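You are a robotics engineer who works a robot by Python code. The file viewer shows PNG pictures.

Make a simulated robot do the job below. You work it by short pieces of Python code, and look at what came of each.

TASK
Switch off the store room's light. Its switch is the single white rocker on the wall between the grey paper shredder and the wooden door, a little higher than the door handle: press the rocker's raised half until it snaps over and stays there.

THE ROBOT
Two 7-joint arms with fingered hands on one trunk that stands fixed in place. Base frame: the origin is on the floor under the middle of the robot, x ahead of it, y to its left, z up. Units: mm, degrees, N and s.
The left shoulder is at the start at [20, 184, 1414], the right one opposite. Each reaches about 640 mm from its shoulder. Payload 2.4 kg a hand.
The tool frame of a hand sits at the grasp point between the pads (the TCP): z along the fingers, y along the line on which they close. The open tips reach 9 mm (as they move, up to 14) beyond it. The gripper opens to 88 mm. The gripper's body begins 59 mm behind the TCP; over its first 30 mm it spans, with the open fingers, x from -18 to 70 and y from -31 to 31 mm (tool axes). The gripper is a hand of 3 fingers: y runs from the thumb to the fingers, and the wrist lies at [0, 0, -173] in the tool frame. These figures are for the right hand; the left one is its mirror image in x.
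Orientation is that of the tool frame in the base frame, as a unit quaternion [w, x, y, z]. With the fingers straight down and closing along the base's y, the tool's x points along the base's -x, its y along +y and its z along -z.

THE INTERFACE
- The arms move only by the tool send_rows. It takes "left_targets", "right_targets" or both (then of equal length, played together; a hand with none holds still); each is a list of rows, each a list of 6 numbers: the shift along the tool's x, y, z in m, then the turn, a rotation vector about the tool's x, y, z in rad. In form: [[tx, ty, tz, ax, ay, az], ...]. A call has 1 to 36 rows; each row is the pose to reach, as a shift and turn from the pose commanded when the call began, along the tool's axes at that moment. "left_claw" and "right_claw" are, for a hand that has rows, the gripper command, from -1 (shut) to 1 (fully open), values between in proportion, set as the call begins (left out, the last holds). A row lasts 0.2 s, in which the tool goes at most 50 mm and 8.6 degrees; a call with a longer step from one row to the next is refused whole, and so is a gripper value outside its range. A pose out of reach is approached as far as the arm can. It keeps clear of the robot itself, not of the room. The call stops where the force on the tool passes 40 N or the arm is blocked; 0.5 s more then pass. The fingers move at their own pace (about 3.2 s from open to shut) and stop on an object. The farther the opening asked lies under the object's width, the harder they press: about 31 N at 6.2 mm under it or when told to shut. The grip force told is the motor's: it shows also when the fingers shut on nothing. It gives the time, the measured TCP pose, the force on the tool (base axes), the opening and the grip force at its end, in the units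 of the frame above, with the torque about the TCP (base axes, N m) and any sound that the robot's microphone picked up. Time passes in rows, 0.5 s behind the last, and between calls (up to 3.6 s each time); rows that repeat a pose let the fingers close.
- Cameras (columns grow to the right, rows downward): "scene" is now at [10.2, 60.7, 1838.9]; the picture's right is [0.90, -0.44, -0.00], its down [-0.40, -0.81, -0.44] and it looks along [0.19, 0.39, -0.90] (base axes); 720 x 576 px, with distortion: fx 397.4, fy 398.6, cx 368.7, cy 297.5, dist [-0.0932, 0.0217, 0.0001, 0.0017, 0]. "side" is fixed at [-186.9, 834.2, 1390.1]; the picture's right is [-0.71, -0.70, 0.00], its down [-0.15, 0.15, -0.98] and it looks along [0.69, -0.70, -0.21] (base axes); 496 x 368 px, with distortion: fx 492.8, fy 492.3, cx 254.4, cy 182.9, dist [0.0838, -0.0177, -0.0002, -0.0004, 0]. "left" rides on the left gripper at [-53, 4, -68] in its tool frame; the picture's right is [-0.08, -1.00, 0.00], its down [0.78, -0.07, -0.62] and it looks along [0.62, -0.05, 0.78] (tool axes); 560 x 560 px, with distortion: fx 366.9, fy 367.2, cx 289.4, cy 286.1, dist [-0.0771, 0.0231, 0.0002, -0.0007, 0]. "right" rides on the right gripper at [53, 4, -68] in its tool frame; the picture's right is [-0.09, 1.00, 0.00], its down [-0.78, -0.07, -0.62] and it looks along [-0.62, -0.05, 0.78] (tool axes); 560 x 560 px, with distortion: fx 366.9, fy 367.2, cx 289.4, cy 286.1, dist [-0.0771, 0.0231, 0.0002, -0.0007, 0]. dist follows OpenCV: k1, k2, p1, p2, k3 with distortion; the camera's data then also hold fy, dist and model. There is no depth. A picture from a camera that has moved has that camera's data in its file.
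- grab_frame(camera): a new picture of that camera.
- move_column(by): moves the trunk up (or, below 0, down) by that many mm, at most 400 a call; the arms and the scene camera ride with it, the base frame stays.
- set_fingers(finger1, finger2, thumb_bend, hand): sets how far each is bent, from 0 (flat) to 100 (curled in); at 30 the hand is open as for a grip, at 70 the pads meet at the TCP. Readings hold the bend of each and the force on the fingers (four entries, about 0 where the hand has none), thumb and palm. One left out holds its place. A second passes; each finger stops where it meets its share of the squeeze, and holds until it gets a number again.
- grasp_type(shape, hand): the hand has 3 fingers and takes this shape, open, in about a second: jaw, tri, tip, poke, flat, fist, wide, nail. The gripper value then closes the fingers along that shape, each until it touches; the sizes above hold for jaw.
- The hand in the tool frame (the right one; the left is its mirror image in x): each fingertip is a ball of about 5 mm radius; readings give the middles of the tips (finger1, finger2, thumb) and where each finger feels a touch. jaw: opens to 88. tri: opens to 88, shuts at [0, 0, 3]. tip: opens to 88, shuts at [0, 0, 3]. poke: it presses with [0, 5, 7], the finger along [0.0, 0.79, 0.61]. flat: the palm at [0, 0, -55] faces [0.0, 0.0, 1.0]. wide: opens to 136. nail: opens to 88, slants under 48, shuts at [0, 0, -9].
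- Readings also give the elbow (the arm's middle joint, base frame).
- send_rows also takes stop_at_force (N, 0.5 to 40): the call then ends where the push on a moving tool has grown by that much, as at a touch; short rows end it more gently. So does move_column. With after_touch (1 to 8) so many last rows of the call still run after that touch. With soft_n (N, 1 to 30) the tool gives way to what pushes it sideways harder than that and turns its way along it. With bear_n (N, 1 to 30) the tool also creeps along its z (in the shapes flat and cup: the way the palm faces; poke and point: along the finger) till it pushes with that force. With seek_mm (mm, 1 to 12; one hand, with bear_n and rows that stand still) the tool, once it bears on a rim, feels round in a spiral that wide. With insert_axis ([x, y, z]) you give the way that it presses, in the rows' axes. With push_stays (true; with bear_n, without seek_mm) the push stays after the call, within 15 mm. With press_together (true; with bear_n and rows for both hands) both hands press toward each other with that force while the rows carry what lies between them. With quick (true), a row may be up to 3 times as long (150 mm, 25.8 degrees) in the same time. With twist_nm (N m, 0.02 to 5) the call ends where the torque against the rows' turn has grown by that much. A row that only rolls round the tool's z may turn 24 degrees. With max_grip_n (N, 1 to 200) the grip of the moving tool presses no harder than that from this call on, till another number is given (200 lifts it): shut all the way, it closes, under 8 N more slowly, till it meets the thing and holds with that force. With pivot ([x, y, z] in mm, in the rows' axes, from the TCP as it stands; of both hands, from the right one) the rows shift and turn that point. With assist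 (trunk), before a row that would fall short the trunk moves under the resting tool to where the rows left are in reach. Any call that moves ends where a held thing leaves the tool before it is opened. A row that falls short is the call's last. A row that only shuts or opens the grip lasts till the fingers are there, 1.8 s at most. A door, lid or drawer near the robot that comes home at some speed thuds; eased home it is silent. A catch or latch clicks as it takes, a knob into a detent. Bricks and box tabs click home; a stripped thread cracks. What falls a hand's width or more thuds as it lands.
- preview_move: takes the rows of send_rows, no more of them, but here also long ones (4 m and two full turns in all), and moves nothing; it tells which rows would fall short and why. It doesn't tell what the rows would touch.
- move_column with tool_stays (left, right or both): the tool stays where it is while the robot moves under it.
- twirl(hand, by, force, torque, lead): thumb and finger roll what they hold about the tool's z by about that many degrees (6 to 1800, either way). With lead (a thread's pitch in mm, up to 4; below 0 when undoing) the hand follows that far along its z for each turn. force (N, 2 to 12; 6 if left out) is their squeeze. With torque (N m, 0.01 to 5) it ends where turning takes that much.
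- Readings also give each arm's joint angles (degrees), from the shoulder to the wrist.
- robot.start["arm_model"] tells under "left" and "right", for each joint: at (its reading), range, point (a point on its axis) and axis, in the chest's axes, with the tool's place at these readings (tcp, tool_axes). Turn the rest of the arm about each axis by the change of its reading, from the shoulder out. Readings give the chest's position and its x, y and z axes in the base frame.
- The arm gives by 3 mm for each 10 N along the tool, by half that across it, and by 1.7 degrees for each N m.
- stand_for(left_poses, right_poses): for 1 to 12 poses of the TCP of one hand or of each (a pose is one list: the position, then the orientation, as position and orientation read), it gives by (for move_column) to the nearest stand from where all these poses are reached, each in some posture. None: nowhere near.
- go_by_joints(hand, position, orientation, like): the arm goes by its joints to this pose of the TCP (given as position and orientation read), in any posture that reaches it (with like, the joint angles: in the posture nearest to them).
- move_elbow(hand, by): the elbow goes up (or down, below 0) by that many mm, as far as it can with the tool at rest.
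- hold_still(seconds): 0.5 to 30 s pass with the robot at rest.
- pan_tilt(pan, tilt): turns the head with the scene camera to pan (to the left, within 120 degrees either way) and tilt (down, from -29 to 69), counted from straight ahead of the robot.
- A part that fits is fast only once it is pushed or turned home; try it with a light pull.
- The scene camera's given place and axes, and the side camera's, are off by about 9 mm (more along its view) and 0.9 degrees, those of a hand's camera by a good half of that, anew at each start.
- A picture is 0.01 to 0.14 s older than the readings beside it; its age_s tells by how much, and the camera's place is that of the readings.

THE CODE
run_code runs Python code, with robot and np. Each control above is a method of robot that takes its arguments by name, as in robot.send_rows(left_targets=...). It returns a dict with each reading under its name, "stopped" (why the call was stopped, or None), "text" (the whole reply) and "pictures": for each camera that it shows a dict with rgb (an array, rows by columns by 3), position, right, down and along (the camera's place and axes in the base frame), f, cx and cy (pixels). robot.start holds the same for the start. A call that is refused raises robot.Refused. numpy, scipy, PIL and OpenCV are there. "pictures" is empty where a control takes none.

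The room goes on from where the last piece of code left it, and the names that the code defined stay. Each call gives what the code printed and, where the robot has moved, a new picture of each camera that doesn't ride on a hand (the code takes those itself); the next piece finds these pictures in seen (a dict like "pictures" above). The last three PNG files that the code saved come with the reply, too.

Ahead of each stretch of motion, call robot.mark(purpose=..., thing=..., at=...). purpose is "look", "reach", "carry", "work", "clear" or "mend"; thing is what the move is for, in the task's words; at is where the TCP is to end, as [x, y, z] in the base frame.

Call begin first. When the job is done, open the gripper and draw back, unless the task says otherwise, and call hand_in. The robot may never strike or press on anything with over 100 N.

Request:
begin()

```text
The code runs in /workdir/runs/start0.
clock: 0.0
left_position: [108.1, 452.0, 1265.7]
left_orientation: [0.0, 0.0, 1.0, 0.0]
left_contact_force: [0.5, -0.1, 0.1]
left_torque: [0.02, 0.01, 0.01]
left_opening: 87.9
left_grip_force: 0.0
left_shape: jaw
left_bend: [30.0, 30.0, 30.0]
left_finger forces: [0.1, 0.0, 0.1, 0.0, 0.1, 0.0]
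left_fingertips: [[-8.2, 48.6, 2.8], [7.6, 48.8, 3.3], [0.1, -50.3, 2.4]]
left_joint angles: [143.2, 20.1, -75.8, 117.9, 47.4, -44.1, -22.4]
left_elbow: [152.4, 289.0, 1582.8]
right_position: [271.5, 50.8, 1289.4]
right_orientation: [0.0, -0.001, 1.0, 0.0]
right_contact_force: [-0.7, -0.5, 0.5]
right_torque: [0.01, -0.04, -0.01]
right_opening: 87.8
right_grip_force: 0.2
right_shape: jaw
right_bend: [30.0, 30.0, 30.0]
right_finger forces: [0.1, 0.1, 0.0, 0.1, 0.0, 0.0]
right_fingertips: [[8.2, 49.0, 3.7], [-8.3, 48.4, 3.8], [0.2, -50.3, 3.5]]
right_joint angles: [136.4, -9.0, 53.3, 96.3, -36.6, -54.7, -19.3]
right_elbow: [193.2, -126.0, 1573.4]
trunk travel left (down, up): [-628.0, 202.0]
chest position: [-0.1, 0.1, 1414.1]
chest axes: [[1.0, 0.0, -0.0002], [0.0, 1.0, -0.0002], [0.0002, 0.0002, 1.0]]
head pan, tilt: [63.7, 64.1]
at 0 s; pictures: scene, side
```

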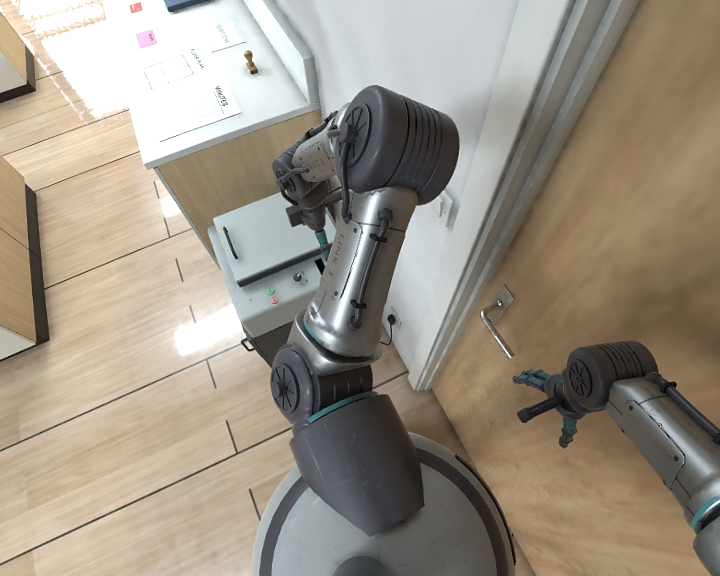

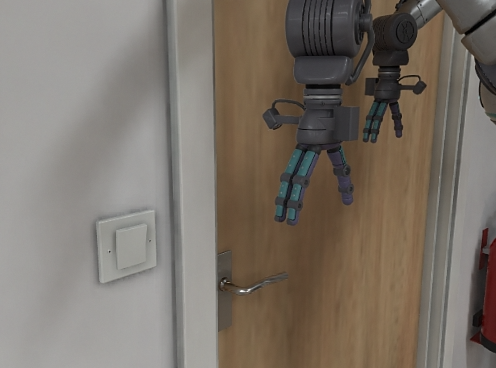

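```python
from PIL import Image
import cv2, json
S=robot.start
print(S.keys())
P=S['pictures']
for k,v in P.items():
    print(k,{a:b for a,b in v.items() if a!='rgb'})
print(json.dumps(S['arm_model'],default=str))
def crop(p,box,s,name):
    im=Image.fromarray(p['rgb']).crop(box); im=im.resize((im.width*s,im.height*s),Image.BICUBIC); im.save(name)
crop(P['side'],(80,195,180,295),9,'a.png')
crop(P['scene'],(410,170,490,250),10,'b.png')
l=robot.grab_frame(camera='left'); Image.fromarray(l['pictures']['left']['rgb']).save('c.png')
```

```text
dict_keys(['stopped', 'text', 'clock', 'left_position', 'left_orientation', 'left_contact_force', 'left_torque', 'left_opening', 'left_grip_force', 'left_shape', 'left_bend', 'left_finger forces', 'left_fingertips', 'left_joint angles', 'left_elbow', 'right_position', 'right_orientation', 'right_contact_force', 'right_torque', 'right_opening', 'right_grip_force', 'right_shape', 'right_bend', 'right_finger forces', 'right_fingertips', 'right_joint angles', 'right_elbow', 'trunk travel left (down, up)', 'chest position', 'chest axes', 'head pan, tilt', 'pictures', 'arm_model'])
scene {'position': array([  10.2,   60.7, 1838.9]), 'right': array([ 8.969e-01, -4.423e-01, -1.000e-04]), 'down': array([-0.398 , -0.8069, -0.4365]), 'along': array([ 0.193 ,  0.3915, -0.8997]), 'f': 397.4, 'cx': 368.7, 'cy': 297.5, 'fy': 398.6, 'dist': array([-0.0932,  0.0217,  0.0001,  0.0017,  0.    ]), 'model': 'radial', 'age_s': 0.045}
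right {'position': array([ 218. ,   54.3, 1357.2]), 'right': array([0.0834, 0.9965, 0.0012]), 'down': array([ 0.7798, -0.066 ,  0.6226]), 'along': array([ 0.6205, -0.051 , -0.7825]), 'f': 366.9, 'cx': 289.4, 'cy': 286.1, 'fy': 367.2, 'dist': array([-0.0771,  0.0231,  0.0002, -0.0007,  0.    ]), 'model': 'radial', 'age_s': 0.046}
left {'position': array([ 162.6,  457.8, 1332.7]), 'right': array([ 8.510e-02, -9.964e-01,  1.000e-04]), 'down': array([-0.7808, -0.0666,  0.6213]), 'along': array([-0.6191, -0.053 , -0.7836]), 'f': 366.9, 'cx': 289.4, 'cy': 286.1, 'fy': 367.2, 'dist': array([-0.0771,  0.0231,  0.0002, -0.0007,  0.    ]), 'model': 'radial', 'age_s': 0.047}
side {'position': array([-186.9,  834.2, 1390.1]), 'right': array([-0.7117, -0.7025,  0.    ]), 'down': array([-0.1502,  0.1522, -0.9769]), 'along': array([ 0.6862, -0.6952, -0.2139]), 'f': 492.8, 'cx': 254.4, 'cy': 182.9, 'fy': 492.3, 'dist': array([ 0.0838, -0.0177, -0.0002, -0.0004,  0.    ]), 'model': 'radial', 'age_s': 0.053}
{"left": {"at": [143.21, 20.12, -75.76, 117.89, 47.44, -44.11, -22.42], "range": [[-66.0, 170.0], [-23.0, 147.0], [-147.0, 147.0], [2.0, 144.0], [-164.0, 164.0], [-115.0, 115.0], [-172.0, 172.0]], "point": [[19.7, 122.9, 0.3], [19.7, 184.1, 0.3], [60.1, 208.8, 54.2], [154.1, 290.2, 169.3], [148.4, 354.8, 130.9], [108.5, 451.4, 23.2], [108.6, 451.4, -31.8]], "axis": [[0.0, -1.0, -0.0002], [-0.801, -0.0001, 0.5987], [-0.5621, -0.3438, -0.7522], [-0.827, 0.2309, 0.5125], [0.2652, -0.6436, 0.7179], [0.9245, 0.3812, 0.0003], [-0.0002, -0.0003, 1.0]], "slides": [false, false, false, false, false, false, false], "tcp": [108.6, 451.5, -149.9], "tool_axes": [[-1.0, 0.0001, -0.0002], [0.0001, 1.0, 0.0003], [0.0002, 0.0003, -1.0]]}, "right": {"at": [136.4, -8.96, 53.32, 96.25, -36.58, -54.69, -19.34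], "range": [[-66.0, 170.0], [-23.0, 147.0], [-147.0, 147.0], [2.0, 144.0], [-164.0, 164.0], [-115.0, 115.0], [-172.0, 172.0]], "point": [[19.7, -123.4, 0.2], [19.7, -184.6, 0.2], [68.6, -173.4, 51.5], [191.7, -126.6, 158.2], [229.5, -65.8, 134.6], [270.1, 49.9, 47.9], [270.2, 49.9, -7.1]], "axis": [[0.0, -1.0, -0.0002], [0.7243, 0.0001, -0.6895], [0.6811, 0.1556, 0.7154], [-0.645, 0.5899, 0.4857], [0.2702, 0.7706, -0.5771], [0.9439, -0.3301, 0.0012], [0.0015, 0.0005, -1.0]], "slides": [false, false, false, false, false, false, false], "tcp": [270.4, 50.0, -125.1], "tool_axes": [[-1.0, -0.0012, -0.0015], [-0.0012, 1.0, 0.0005], [0.0015, 0.0005, -1.0]]}}
at 0 s; pictures: a.png, b.png, c.png
```

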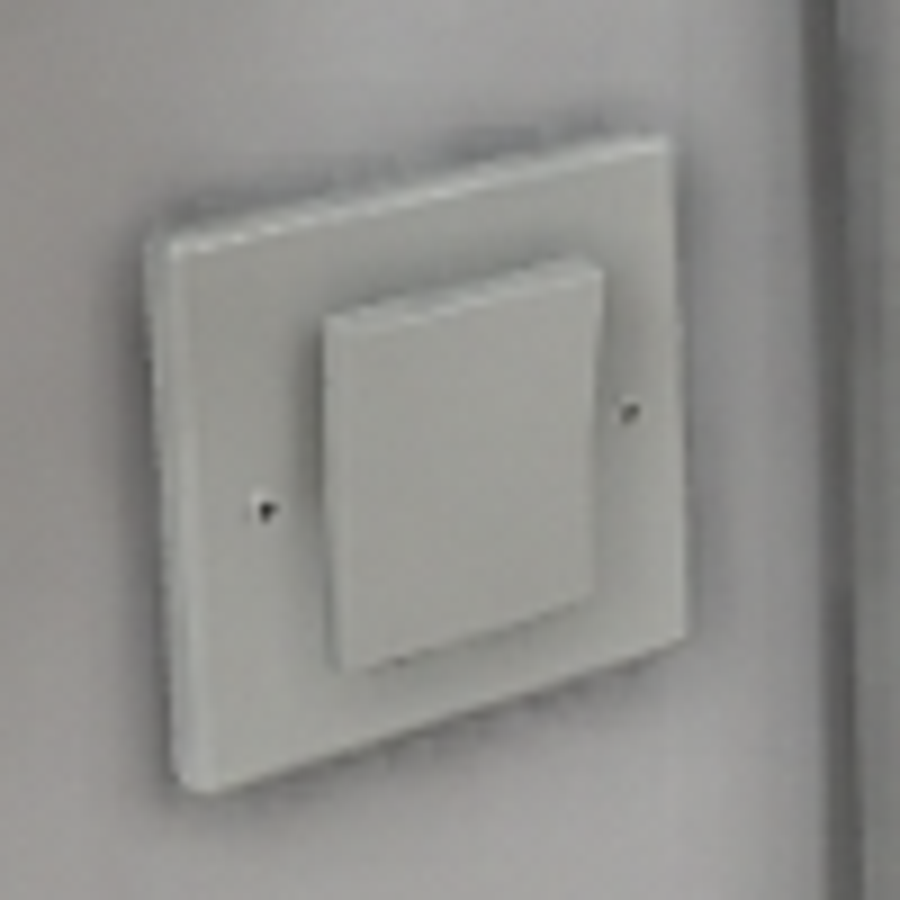

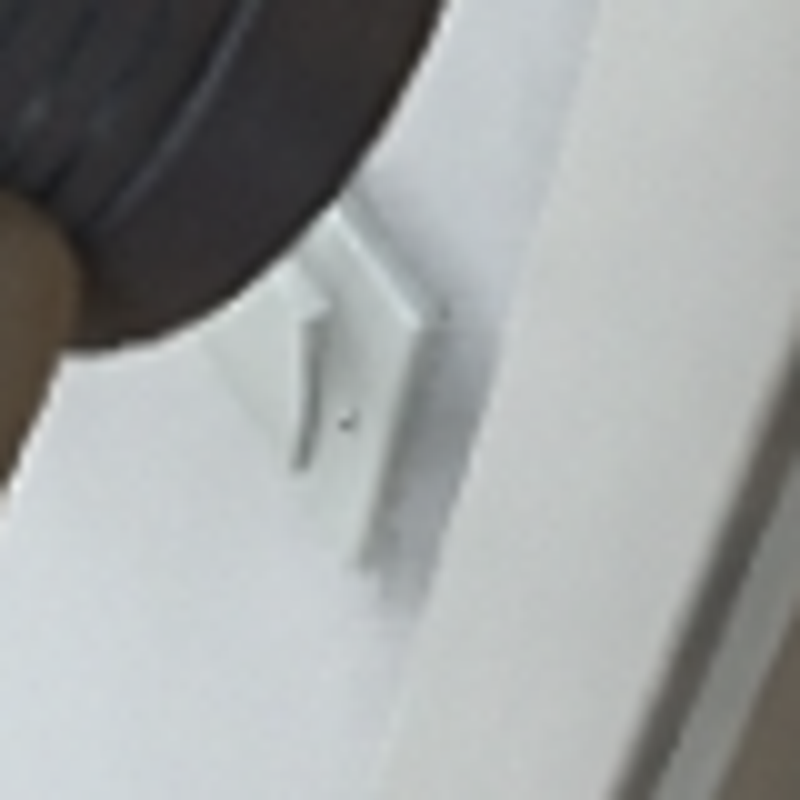

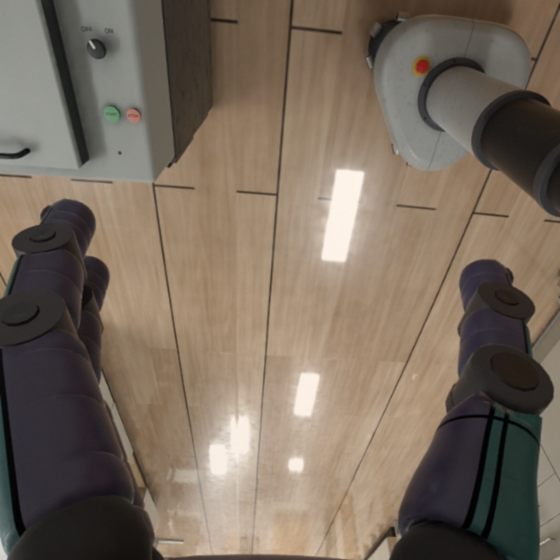

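```python
def ray(p,u,v):
    K=np.array([[p['f'],0,p['cx']],[0,p['fy'],p['cy']],[0,0,1]])
    x,y=cv2.undistortPoints(np.array([[[u,v]]],float),K,np.array(p['dist'],float))[0,0]
    d=np.array(p['right'])*x+np.array(p['down'])*y+np.array(p['along'])
    return np.array(p['position'],float),d/np.linalg.norm(d)
def proj(p,X):
    X=np.atleast_2d(X).astype(float)-p['position']
    c=np.stack([X@p['right'],X@p['down'],X@p['along']],1)
    K=np.array([[p['f'],0,p['cx']],[0,p['fy'],p['cy']],[0,0,1]])
    return cv2.projectPoints(c,np.zeros(3),np.zeros(3),K,np.array(p['dist'],float))[0][:,0]
def tri(*rs):
    A=sum(np.eye(3)-np.outer(d,d) for o,d in rs); b=sum((np.eye(3)-np.outer(d,d))@o for o,d in rs)
    X=np.linalg.solve(A,b); return X.round(1),[round(float(np.linalg.norm(np.cross(X-o,d))),1) for o,d in rs]
sd=lambda x,y:ray(P['side'],80+x/9-.5,195+y/9-.5)
sc=lambda x,y:ray(P['scene'],410+x/10-.5,170+y/10-.5)
print('plate TR',tri(sd(668,145),sc(420,325)))
print('plate BR',tri(sd(688,637),sc(358,568)))
print('screw R',tri(sd(630,411),sc(347,424)))
print('rock TR',tri(sd(602,270),sc(305,318)))
print('rock BR',tri(sd(592,595),sc(293,468)))
print('handle end',tri(ray(P['side'],287,275),ray(P['scene'],512,356)))
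def plane(r,ax,val):
    o,d=r; return (o+d*(val-o[ax])/d[ax]).round(1)
for uv in [(412,388),(431,390),(480,470),(392,345)]: print(uv,plane(ray(P['scene'],*uv),2,0))
Image.fromarray(P['right']['rgb']).save('a.png')
crop(P['scene'],(300,200,600,500),3,'b.png')
crop(P['side'],(0,0,496,368),2,'c.png')
```

```text
plate TR (array([ 390.7,  454.1, 1203. ]), [1.9, 1.9])
plate BR (array([ 391.9,  453.5, 1120.3]), [1.9, 1.9])
screw R (array([ 387.9,  464.4, 1161.8]), [1.2, 1.2])
rock TR (array([ 378.4,  474.7, 1189.6]), [1.7, 1.7])
rock BR (array([ 385.3,  474.8, 1135.1]), [1.7, 1.7])
handle end (array([ 401.4,  153.2, 1012.6]), [3.9, 3.9])
(412, 388) [378.8 353.1   0. ]
(431, 390) [453.5 305.3   0. ]
(480, 470) [470.1 -95.    0. ]
(392, 345) [393.  580.9   0. ]
at 0 s; pictures: a.png, b.png, c.png
```

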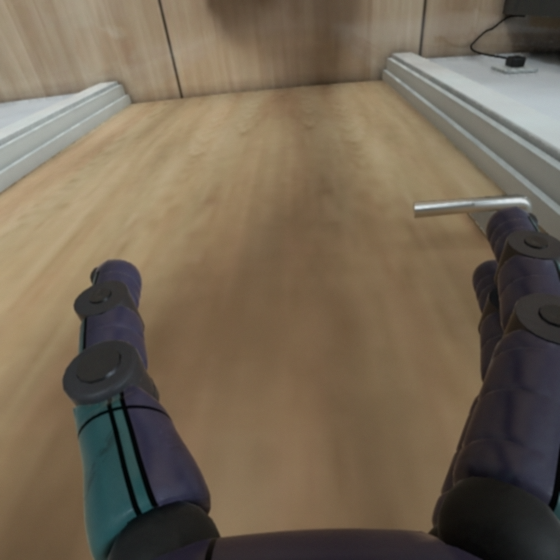

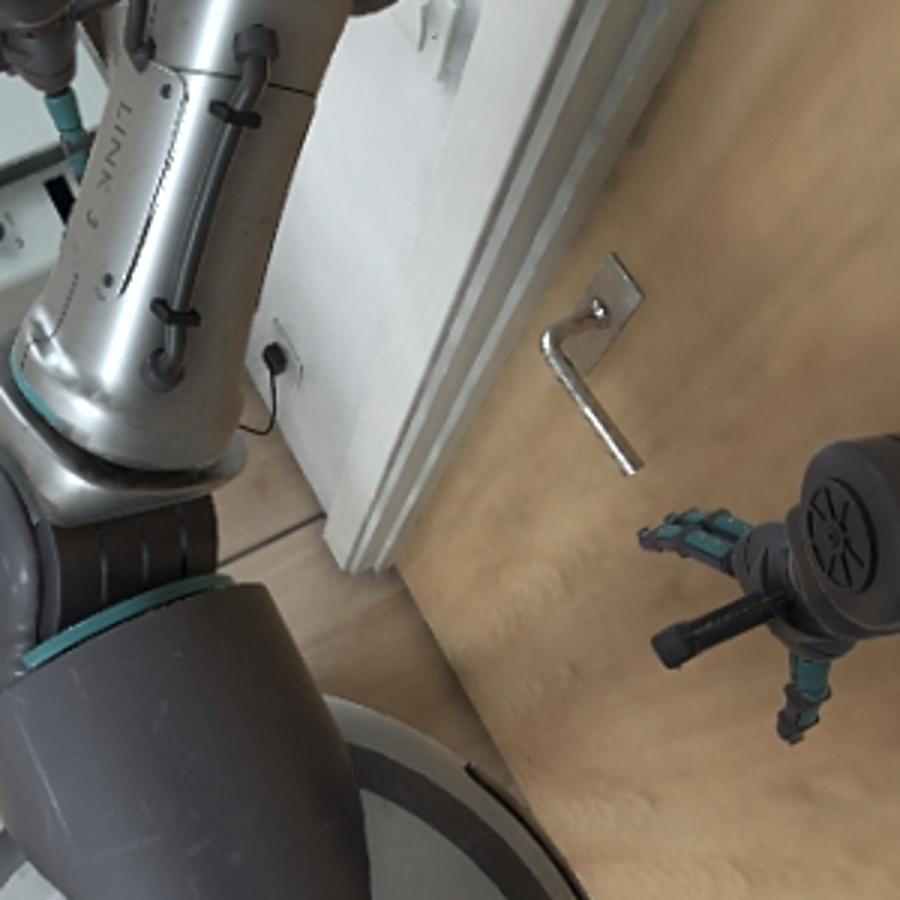

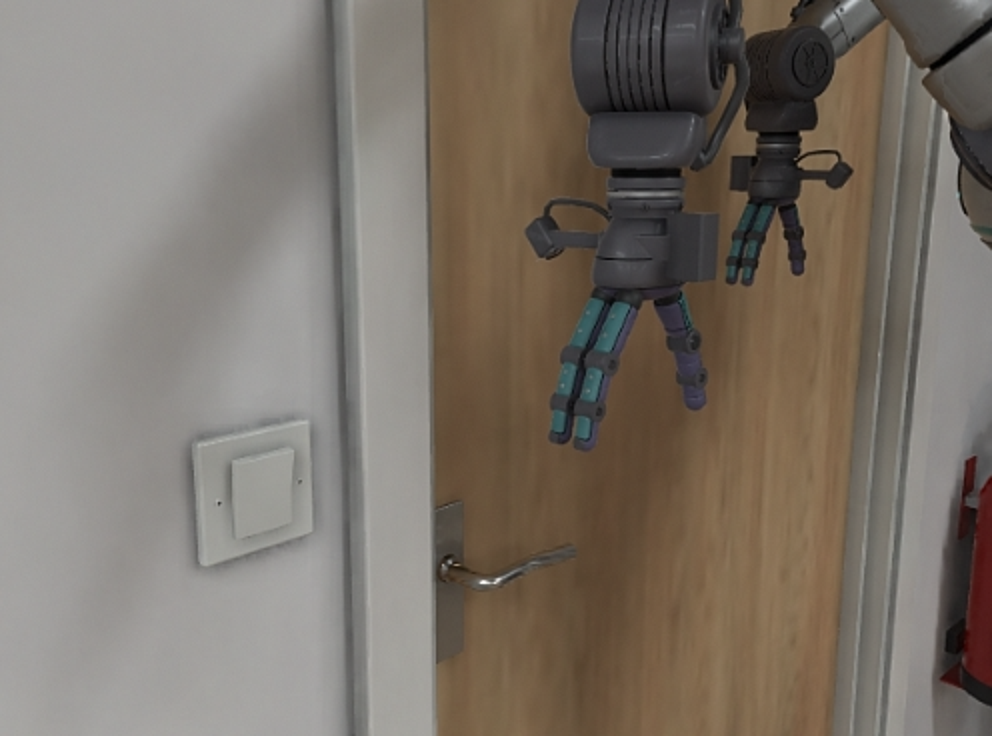

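```python
for n,xy,X in [('plTL',(180,250),390.7),('plTR',(668,145),390.7),('plBL',(205,795),390.7),('plBR',(688,637),390.7),('sL',(266,510),390.7),('sR',(630,411),390.7),('rTL',(350,335),380),('rTR',(602,270),380),('rBL',(355,670),386),('rBR',(592,595),386)]:
    print(n,plane(sd(*xy),0,X))
robot.mark(purpose='reach',thing='the light switch rocker',at=[330,497,1178])
r=robot.grasp_type(shape='poke',hand='left'); print(r['text'])
s=robot.grab_frame(camera='side')['pictures']['side']; crop(s,(250,90,390,240),6,'a.png')
l=robot.grab_frame(camera='left')['pictures']['left']; Image.fromarray(l['rgb']).save('b.png')
```

```text
plTL [ 390.7  534.9 1202.3]
plTR [ 390.7  452.4 1201.4]
plBL [ 390.7  536.4 1118.9]
plBR [ 390.7  452.5 1119.2]
sL [ 390.7  524.2 1159.9]
sR [ 390.7  461.5 1159.6]
rTL [ 380.   515.1 1187.2]
rTR [ 380.   472.3 1187.6]
rBL [ 386.   514.  1133.1]
rBR [ 386.   472.8 1133.3]
clock: 1.6
left_position: [108.1, 452.0, 1265.7]
left_orientation: [0.0, 0.0, 1.0, 0.0]
left_contact_force: [0.0, 0.4, 0.2]
left_torque: [0.0, -0.01, -0.01]
left_opening: 0.0
left_grip_force: 0.0
left_shape: poke
left_bend: [79.0, 79.0, 100.0]
left_finger forces: [0.0, 0.0, 0.0, 0.0, 0.0, 0.1]
left_fingertips: [[-8.7, 7.6, -19.4], [7.3, 6.4, -19.4], [-0.3, 6.5, -0.5]]
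left_joint angles: [143.2, 20.1, -75.8, 117.9, 47.4, -44.1, -22.4]
left_elbow: [152.4, 289.0, 1582.8]
right_position: [271.5, 50.8, 1289.4]
right_orientation: [0.0, -0.001, 1.0, 0.0]
right_contact_force: [-0.4, -0.6, 0.7]
right_torque: [0.02, 0.01, -0.01]
right_opening: 87.8
right_grip_force: 0.1
right_shape: jaw
right_bend: [30.0, 30.0, 30.0]
right_finger forces: [0.1, 0.0, 0.0, 0.1, 0.0, 0.1]
right_fingertips: [[8.2, 49.0, 3.7], [-8.3, 48.4, 3.8], [0.2, -50.3, 3.5]]
right_joint angles: [136.4, -9.0, 53.3, 96.3, -36.6, -54.7, -19.3]
right_elbow: [193.2, -126.0, 1573.4]
trunk travel left (down, up): [-628.0, 202.0]
chest position: [-0.1, 0.1, 1414.1]
chest axes: [[1.0, 0.0, -0.0002], [0.0, 1.0, -0.0002], [0.0002, 0.0002, 1.0]]
head pan, tilt: [63.7, 64.1]
at 2 s; pictures: scene, side, a.png, b.png
```

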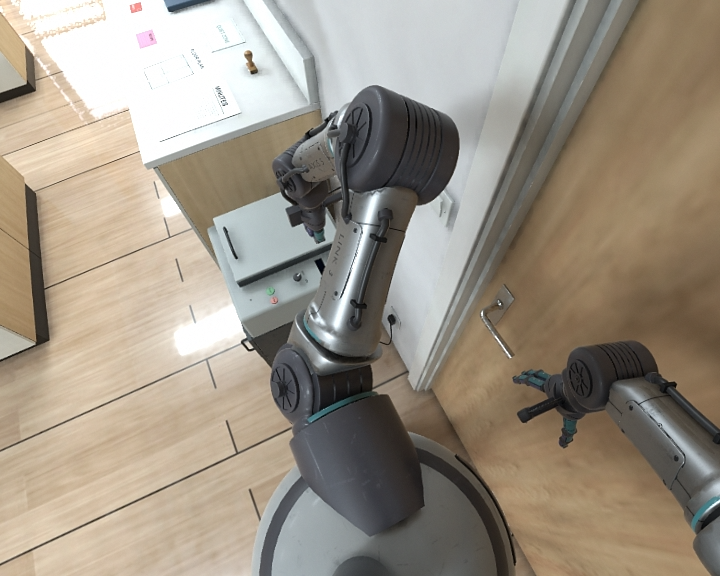

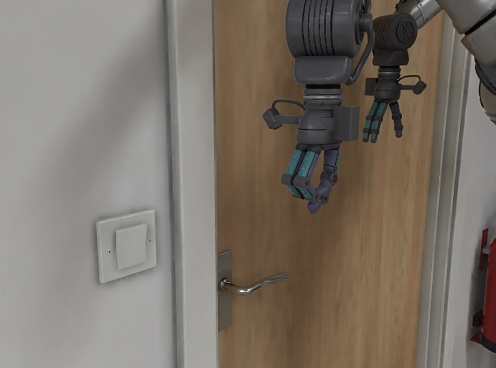

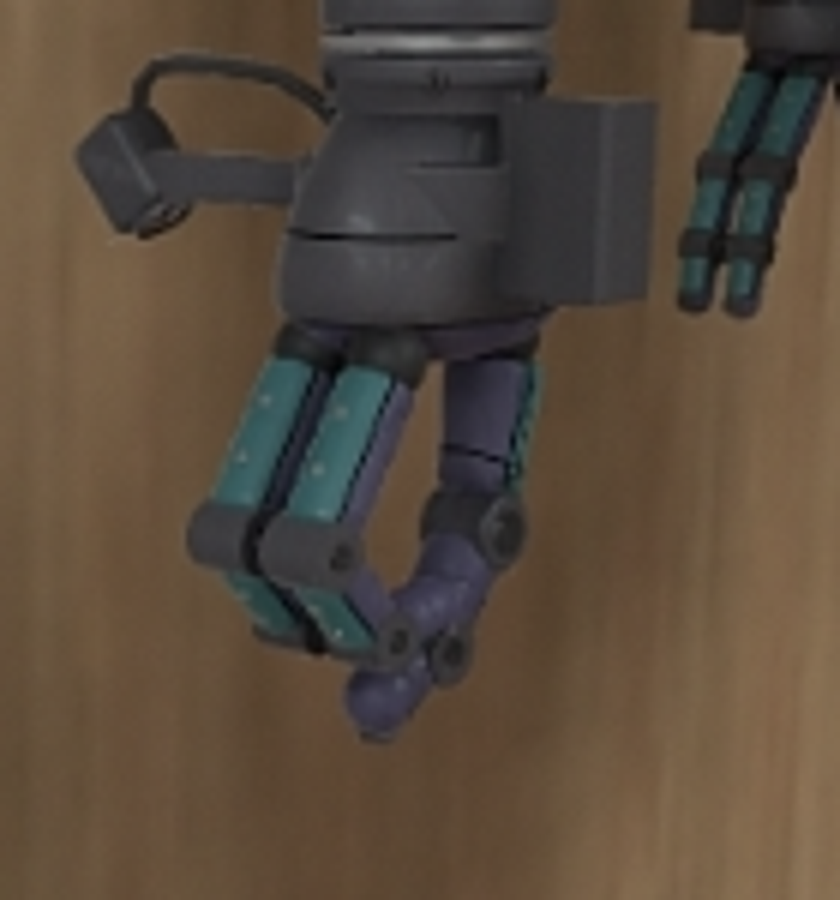

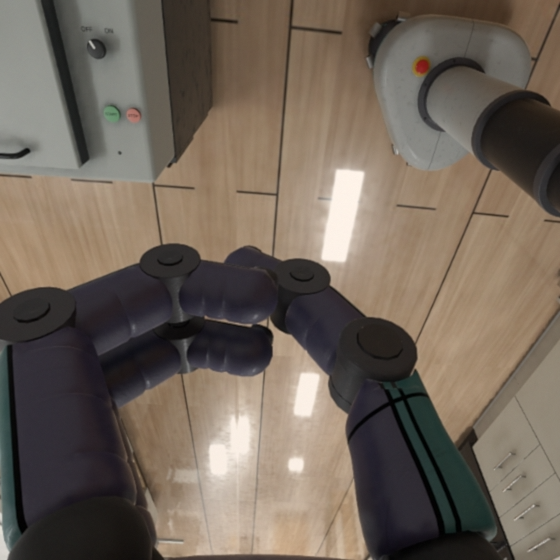

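```python
from scipy.spatial.transform import Rotation as Rot
def RR(q): return Rot.from_quat([q[1],q[2],q[3],q[0]])
def rows_to(p0,R0,p1,R1,n,ease=True):
    d=R0.inv().apply(np.array(p1,float)-p0)/1000; rv=(R0.inv()*R1).as_rotvec()
    t=np.arange(1,n+1)/n
    if ease: t=t*t*(3-2*t)
    return [list(map(float,np.r_[d*s,rv*s])) for s in t]
a=np.radians(15)
R1=Rot.from_matrix(np.array([[-np.sin(a),0,-np.cos(a)],[0,1,0],[np.cos(a),0,-np.sin(a)]]).T)
p0=np.array(r['left_position']);R0=RR(r['left_orientation'])
pre=[320,488,1177]
rows=rows_to(p0,R0,pre,R1,15)
print(robot.preview_move(left_targets=rows+rows_to(p0,R0,[392,488,1177],R1,1))['text'])
for h in ['left','right']:
    T=RR(S[h+'_orientation']).apply(S[h+'_fingertips'])+S[h+'_position']
    print(h,proj(P['side'],T).round(1),proj(P['scene'],T).round(1))
```

```text
every row is in reach
left fingertips at the last pose, as now bent (base frame): [[376.0, 495.0, 1188.0], [372.0, 495.0, 1173.0], [394.0, 494.0, 1175.0]]
left [[274.  212.4]
 [286.5 216.2]
 [341.9 195.7]] [[313.5 216.3]
 [305.4 219.6]
 [331.4 260.2]]
right [[369.5 137.4]
 [361.2 136.6]
 [395.  132.1]] [[515.  373.9]
 [524.5 369.2]
 [560.8 434.7]]
at 2 s; pictures: scene, side
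```

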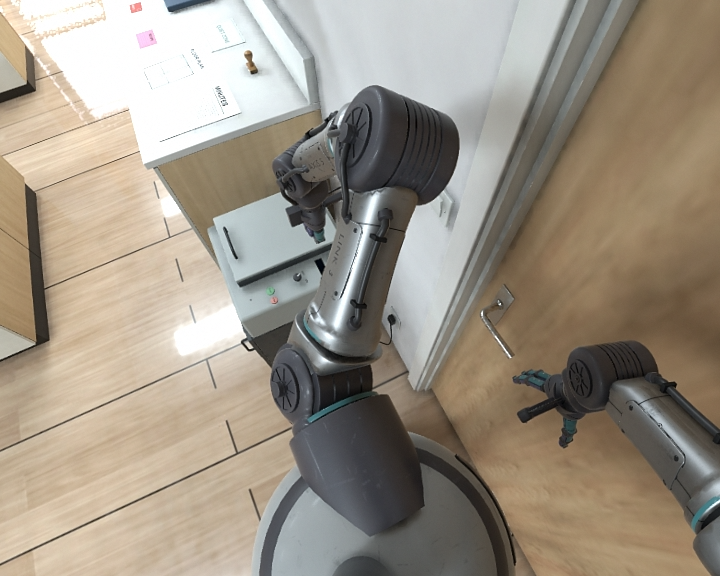

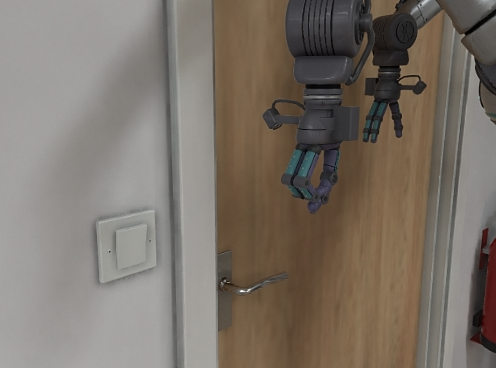

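```python
pre=[322,495,1181]
robot.mark(purpose='reach',thing='the light switch rocker',at=pre)
r=robot.send_rows(left_targets=rows_to(p0,R0,pre,R1,14)); print(r['text'])
L1=robot.grab_frame(camera='left')['pictures']['left']; crop(L1,(0,0,560,560),2,'a.png')
S1=robot.grab_frame(camera='side')['pictures']['side']; crop(S1,(80,160,260,300),6,'b.png')
C1=robot.grab_frame(camera='scene')['pictures']['scene']; crop(C1,(360,160,480,280),8,'c.png')
```

```text
clock: 4.9
left_position: [323.0, 493.8, 1179.0]
left_orientation: [0.609, 0.001, 0.793, -0.001]
left_contact_force: [0.0, -0.7, -0.5]
left_torque: [-0.02, -0.01, -0.06]
left_opening: 0.0
left_grip_force: 0.1
left_shape: poke
left_bend: [81.0, 81.0, 34.0]
left_finger forces: [0.1, 0.0, 0.0, 0.0, 0.1, 0.0]
left_fingertips: [[-8.0, 7.5, -22.3], [7.7, 6.9, -22.3], [-0.1, 0.2, 2.8]]
left_joint angles: [143.6, 87.9, -21.0, 79.2, 79.3, -43.4, -72.9]
left_elbow: [39.9, 421.9, 1399.8]
right_position: [271.7, 51.1, 1289.1]
right_orientation: [0.0, -0.001, 1.0, 0.0]
right_contact_force: [0.5, -0.6, -0.3]
right_torque: [0.01, 0.01, -0.01]
right_opening: 87.8
right_grip_force: 0.0
right_shape: jaw
right_bend: [30.0, 30.0, 30.0]
right_finger forces: [0.0, 0.0, 0.0, 0.0, 0.1, 0.0]
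right_fingertips: [[8.2, 49.0, 3.7], [-8.3, 48.4, 3.8], [0.2, -50.3, 3.5]]
right_joint angles: [136.2, -9.1, 53.2, 96.2, -36.6, -54.6, -19.3]
right_elbow: [193.2, -125.5, 1572.7]
left joints allow a turn about the tool's z of: [90.0, -240.0]
trunk travel left (down, up): [-628.0, 202.0]
chest position: [0.2, 1.3, 1414.4]
chest axes: [[1.0, 0.0, -0.0002], [0.0, 1.0, -0.0002], [0.0002, 0.0002, 1.0]]
head pan, tilt: [63.7, 64.1]
at 5 s; pictures: scene, side, a.png, b.png, c.png
```

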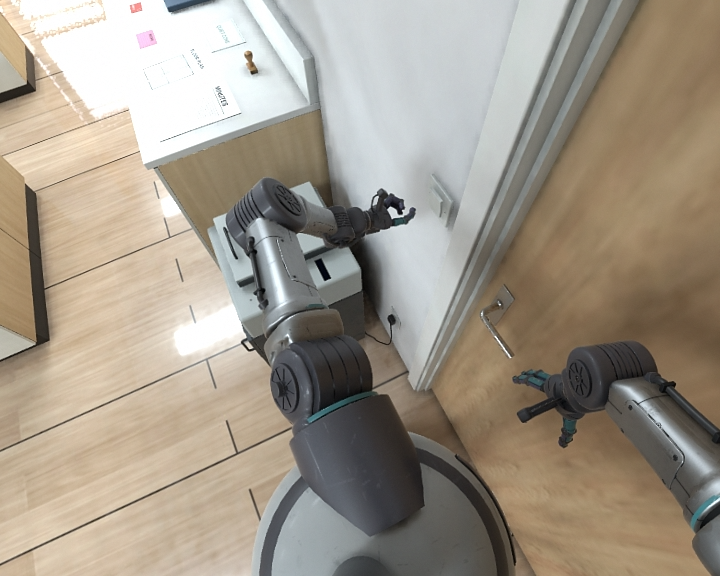

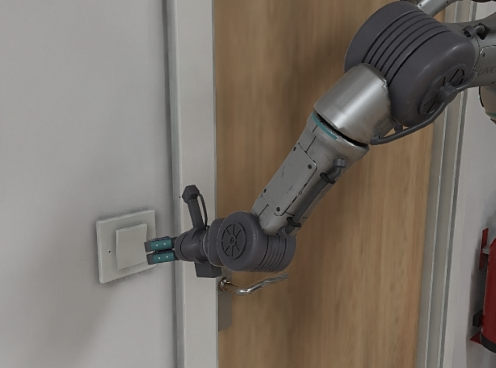

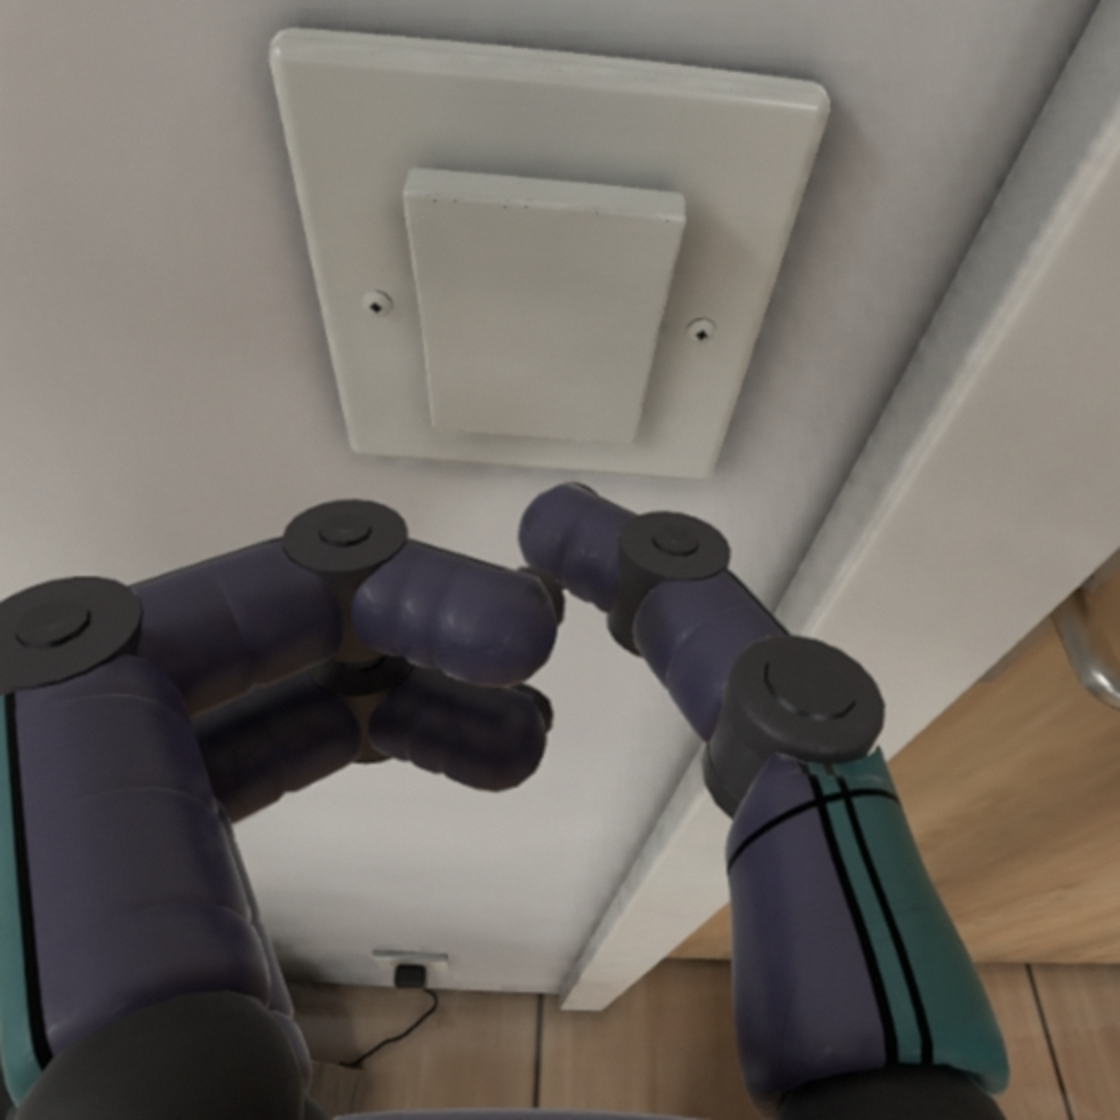

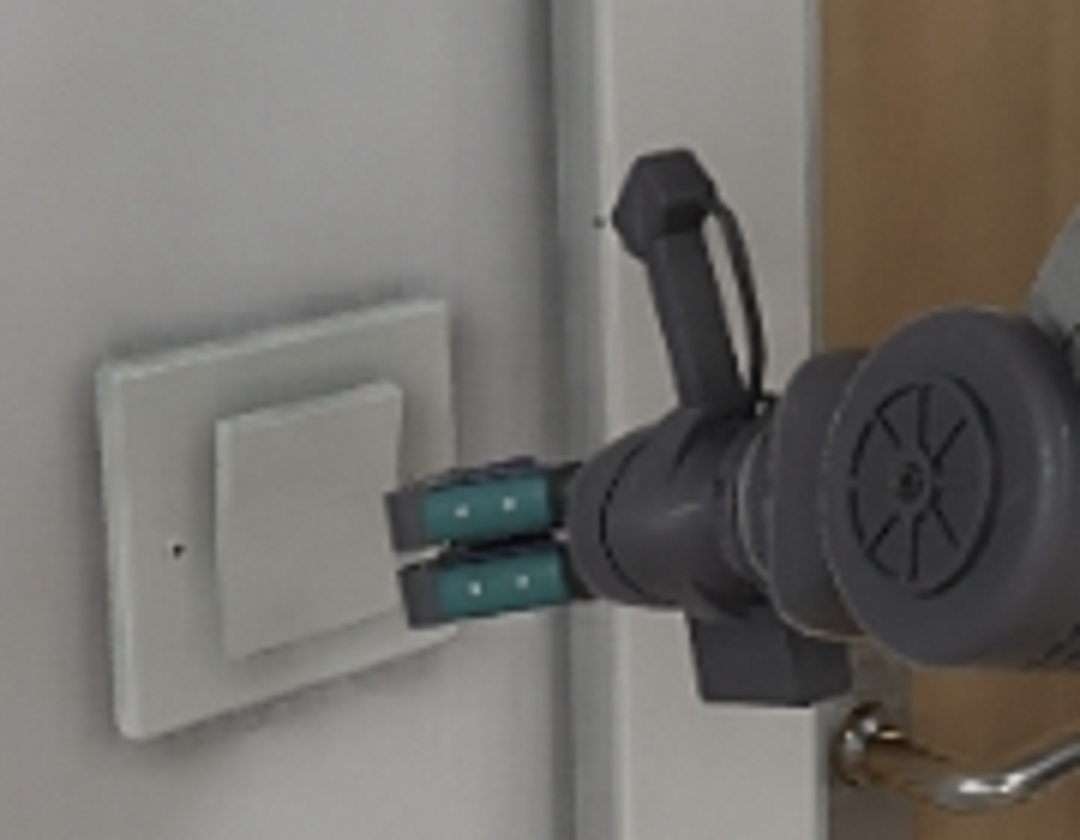

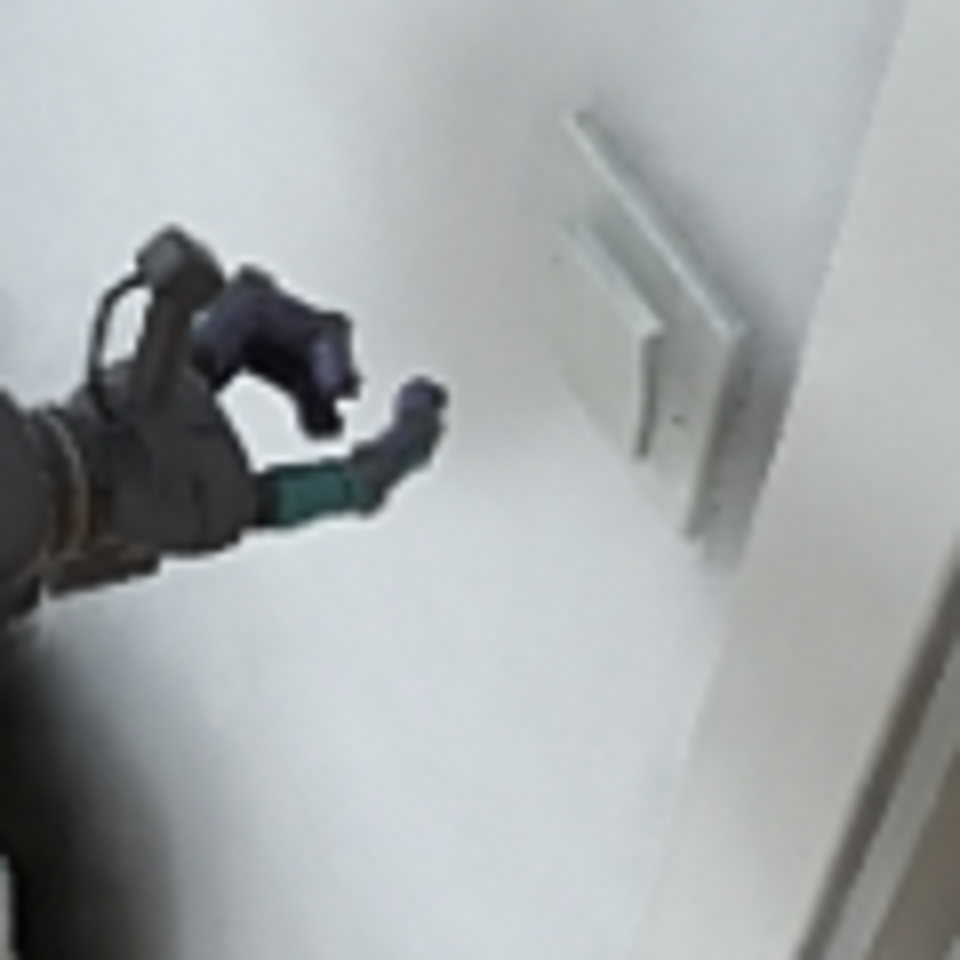

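```python
lf=lambda x,y:ray(L1,x/2-.5,y/2-.5)
c1=lambda x,y:ray(C1,360+x/8-.5,160+y/8-.5)
print({k:v for k,v in L1.items() if k!='rgb'})
pts={'plTL':((274,52),(180,250),(570,123)),'plTR':((826,110),(668,145),(733,338)),'plBR':((711,478),(688,637),(686,535)),'sL':((376,305),(266,510),(556,259)),'sR':((701,333),(630,411),(679,420)),'rTL':((404,196),(350,335),(562,228)),'rTR':((685,221),(602,270),(645,335)),'rBR':((633,444),(592,595),(635,457))}
for n,(l_,s_,c_) in pts.items():
    print(n,tri(lf(*l_),sd(*s_)),tri(lf(*l_),c1(*c_)),tri(lf(*l_),sd(*s_),c1(*c_)))
for X in (385,390,395):
    print(X,[ (n,plane(lf(*pts[n][0]),0,X)) for n in ('plTL','plTR','plBR','sL','sR')],plane(lf(352,452),0,X), 'rocker root',plane(lf(411,168),0,X),plane(lf(683,193),0,X))
T=RR(r['left_orientation']).apply(r['left_fingertips'])+r['left_position']
print(T, (proj(L1,T)+.5)*2, (proj(C1,T)+.5-[360,160])*8,(proj(S1,T)+.5-[80,160])*6)
```

```text
{'position': array([ 271.4,  498.8, 1247.4]), 'right': array([ 0.0196, -0.9965,  0.0811]), 'down': array([-0.8017, -0.0641, -0.5943]), 'along': array([ 0.5975, -0.0534, -0.8002]), 'f': 366.9, 'cx': 289.4, 'cy': 286.1, 'fy': 367.2, 'dist': array([-0.0771,  0.0231,  0.0002, -0.0007,  0.    ]), 'model': 'radial', 'age_s': 0.023}
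plTL (array([ 383. ,  539.4, 1207.5]), [2.6, 2.6]) (array([ 390.6,  539.3, 1206.2]), [3.0, 3.0]) (array([ 388.7,  538. , 1205.7]), [4.1, 3.1, 2.5])
plTR (array([ 369.2,  467.4, 1211.3]), [2.7, 2.7]) (array([ 393.3,  458.5, 1204.5]), [2.0, 2.0]) (array([ 390.8,  456.9, 1204.4]), [4.3, 4.4, 1.0])
plBR (array([ 391.6,  456.8, 1122. ]), [4.5, 4.5]) (array([ 396.7,  457.8, 1118.9]), [2.1, 2.1]) (array([ 393.5,  455.7, 1120.6]), [4.6, 4.5, 0.3])
sL (array([ 383.8,  530. , 1166.6]), [4.0, 4.0]) (array([ 387.7,  529.2, 1165.8]), [3.6, 3.6]) (array([ 386.8,  528.6, 1164.6]), [5.1, 3.3, 2.2])
sR (array([ 382.2,  470.7, 1167.1]), [4.5, 4.5]) (array([ 392.7,  468.8, 1161.5]), [3.2, 3.2]) (array([ 389.5,  466.9, 1162.7]), [5.5, 4.2, 1.5])
rTL (array([ 372.1,  520.8, 1193.4]), [3.3, 3.3]) (array([ 380.2,  520.4, 1190.6]), [3.3, 3.3]) (array([ 378. ,  518.9, 1190.7]), [4.8, 3.3, 2.4])
rTR (array([ 368.9,  481.2, 1194.9]), [3.3, 3.3]) (array([ 381.9,  478.6, 1190.1]), [2.2, 2.2]) (array([ 379.2,  476.9, 1190.6]), [4.3, 3.9, 1.1])
rBR (array([ 383.5,  478.6, 1138.1]), [4.4, 4.4]) (array([ 390.2,  479. , 1133.7]), [2.6, 2.6]) (array([ 386.8,  476.8, 1135.7]), [4.9, 4.1, 1.0])
385 [('plTL', array([ 385. ,  539.9, 1209.6])), ('plTR', array([ 385. ,  462.7, 1208.9])), ('plBR', array([ 385. ,  462.7, 1133.3])), ('sL', array([ 385. ,  530.9, 1170.4])), ('sR', array([ 385. ,  472.7, 1170. ]))] [ 385.   541.  1133.5] rocker root [ 385.   522.4 1195. ] [ 385.   480.7 1194.8]
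390 [('plTL', array([ 390. ,  541.7, 1207.9])), ('plTR', array([ 390. ,  461.1, 1207.2])), ('plBR', array([ 390. ,  461.1, 1128.3])), ('sL', array([ 390. ,  532.3, 1167. ])), ('sR', array([ 390. ,  471.6, 1166.6]))] [ 390.   542.9 1128.5] rocker root [ 390.   523.5 1192.7] [ 390.   479.9 1192.5]
395 [('plTL', array([ 395. ,  543.5, 1206.3])), ('plTR', array([ 395. ,  459.5, 1205.5])), ('plBR', array([ 395. ,  459.6, 1123.3])), ('sL', array([ 395. ,  533.7, 1163.7])), ('sR', array([ 395. ,  470.4, 1163.1]))] [ 395.   544.7 1123.5] rocker root [ 395.   524.5 1190.4] [ 395.   479.1 1190.2]
[[ 303.54061328  501.35957117 1192.48054719]
 [ 299.48774712  500.76535271 1177.31244974]
 [ 325.73153125  493.99210909 1178.37403584]] [[505.66503218 651.26071411]
 [508.63824448 763.99782088]
 [581.95164082 554.60405699]] [[340.44328061 362.31125062]
 [323.54721359 406.76033577]
 [424.6069331  387.56955479]] [[488.70356446 474.45117303]
 [505.36966404 548.53683608]
 [459.31290188 505.97458234]]
at 5 s; pictures: none, as the robot has not moved
```

```python
def wp(p0,pts): return [list(map(float,np.r_[R1.inv().apply(np.array(p,float)-p0)/1000,0,0,0])) for p in pts]
pc=np.array(pre,float)
path=[pc+(np.array([364,500,1181.5])-pc)*t for t in np.arange(1,10)/9]+[[x,500,1181.5] for x in np.arange(366,389,1.5)]
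robot.mark(purpose='work',thing="the light switch rocker's raised half",at=[379,499,1180])
r=robot.send_rows(left_targets=wp(pc,path),stop_at_force=7); print(r['text'])
L2=robot.grab_frame(camera='left')['pictures']['left']; crop(L2,(0,0,560,560),2,'a.png')
S2=robot.grab_frame(camera='side')['pictures']['side']; crop(S2,(80,160,260,300),6,'b.png')
C2=robot.grab_frame(camera='scene')['pictures']['scene']; crop(C2,(360,160,480,280),8,'c.png')
```

```text
clock: 9.9
left_position: [375.8, 500.7, 1179.7]
left_orientation: [0.609, 0.0, 0.793, 0.0]
left_contact_force: [-3.6, -0.5, 0.5]
left_torque: [-0.01, -0.02, -0.02]
left_opening: 0.0
left_grip_force: 0.1
left_shape: poke
left_bend: [81.0, 81.0, 35.0]
left_finger forces: [0.1, 0.1, 0.0, 0.1, 4.0, 0.0]
left_fingertips: [[-8.0, 7.5, -22.3], [7.7, 6.9, -22.3], [0.3, -0.1, 1.6]]
left_touch: [-, -, [-3.4, 1.8, 8.1]]
left_joint angles: [96.7, 70.7, 13.9, 65.9, 93.5, -49.9, -65.8]
left_elbow: [107.3, 408.1, 1399.4]
right_position: [271.2, 51.0, 1289.3]
right_orientation: [0.0, -0.001, 1.0, 0.0]
right_contact_force: [-0.6, 0.6, -0.3]
right_torque: [0.0, -0.01, 0.0]
right_opening: 87.8
right_grip_force: 0.0
right_shape: jaw
right_bend: [30.0, 30.0, 30.0]
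right_finger forces: [0.0, 0.0, 0.1, 0.0, 0.1, 0.0]
right_fingertips: [[8.2, 49.0, 3.7], [-8.3, 48.4, 3.8], [0.2, -50.3, 3.5]]
right_joint angles: [136.4, -9.0, 53.3, 96.1, -36.5, -54.8, -19.5]
right_elbow: [192.9, -126.3, 1569.3]
left joints allow a turn about the tool's z of: [110.0, -230.0]
trunk travel left (down, up): [-627.0, 203.0]
chest position: [-1.8, -0.4, 1414.3]
chest axes: [[1.0, 0.0, 0.0004], [0.0, 1.0, -0.0002], [-0.0004, 0.0002, 1.0]]
head pan, tilt: [63.8, 64.1]
heard: click
stopped in row 20 (left hand): the force on the tool changed by as much as was asked; the commanded pose now lies on the row's line, as far along as the tool got
at 10 s; pictures: scene, side, a.png, b.png, c.png
```

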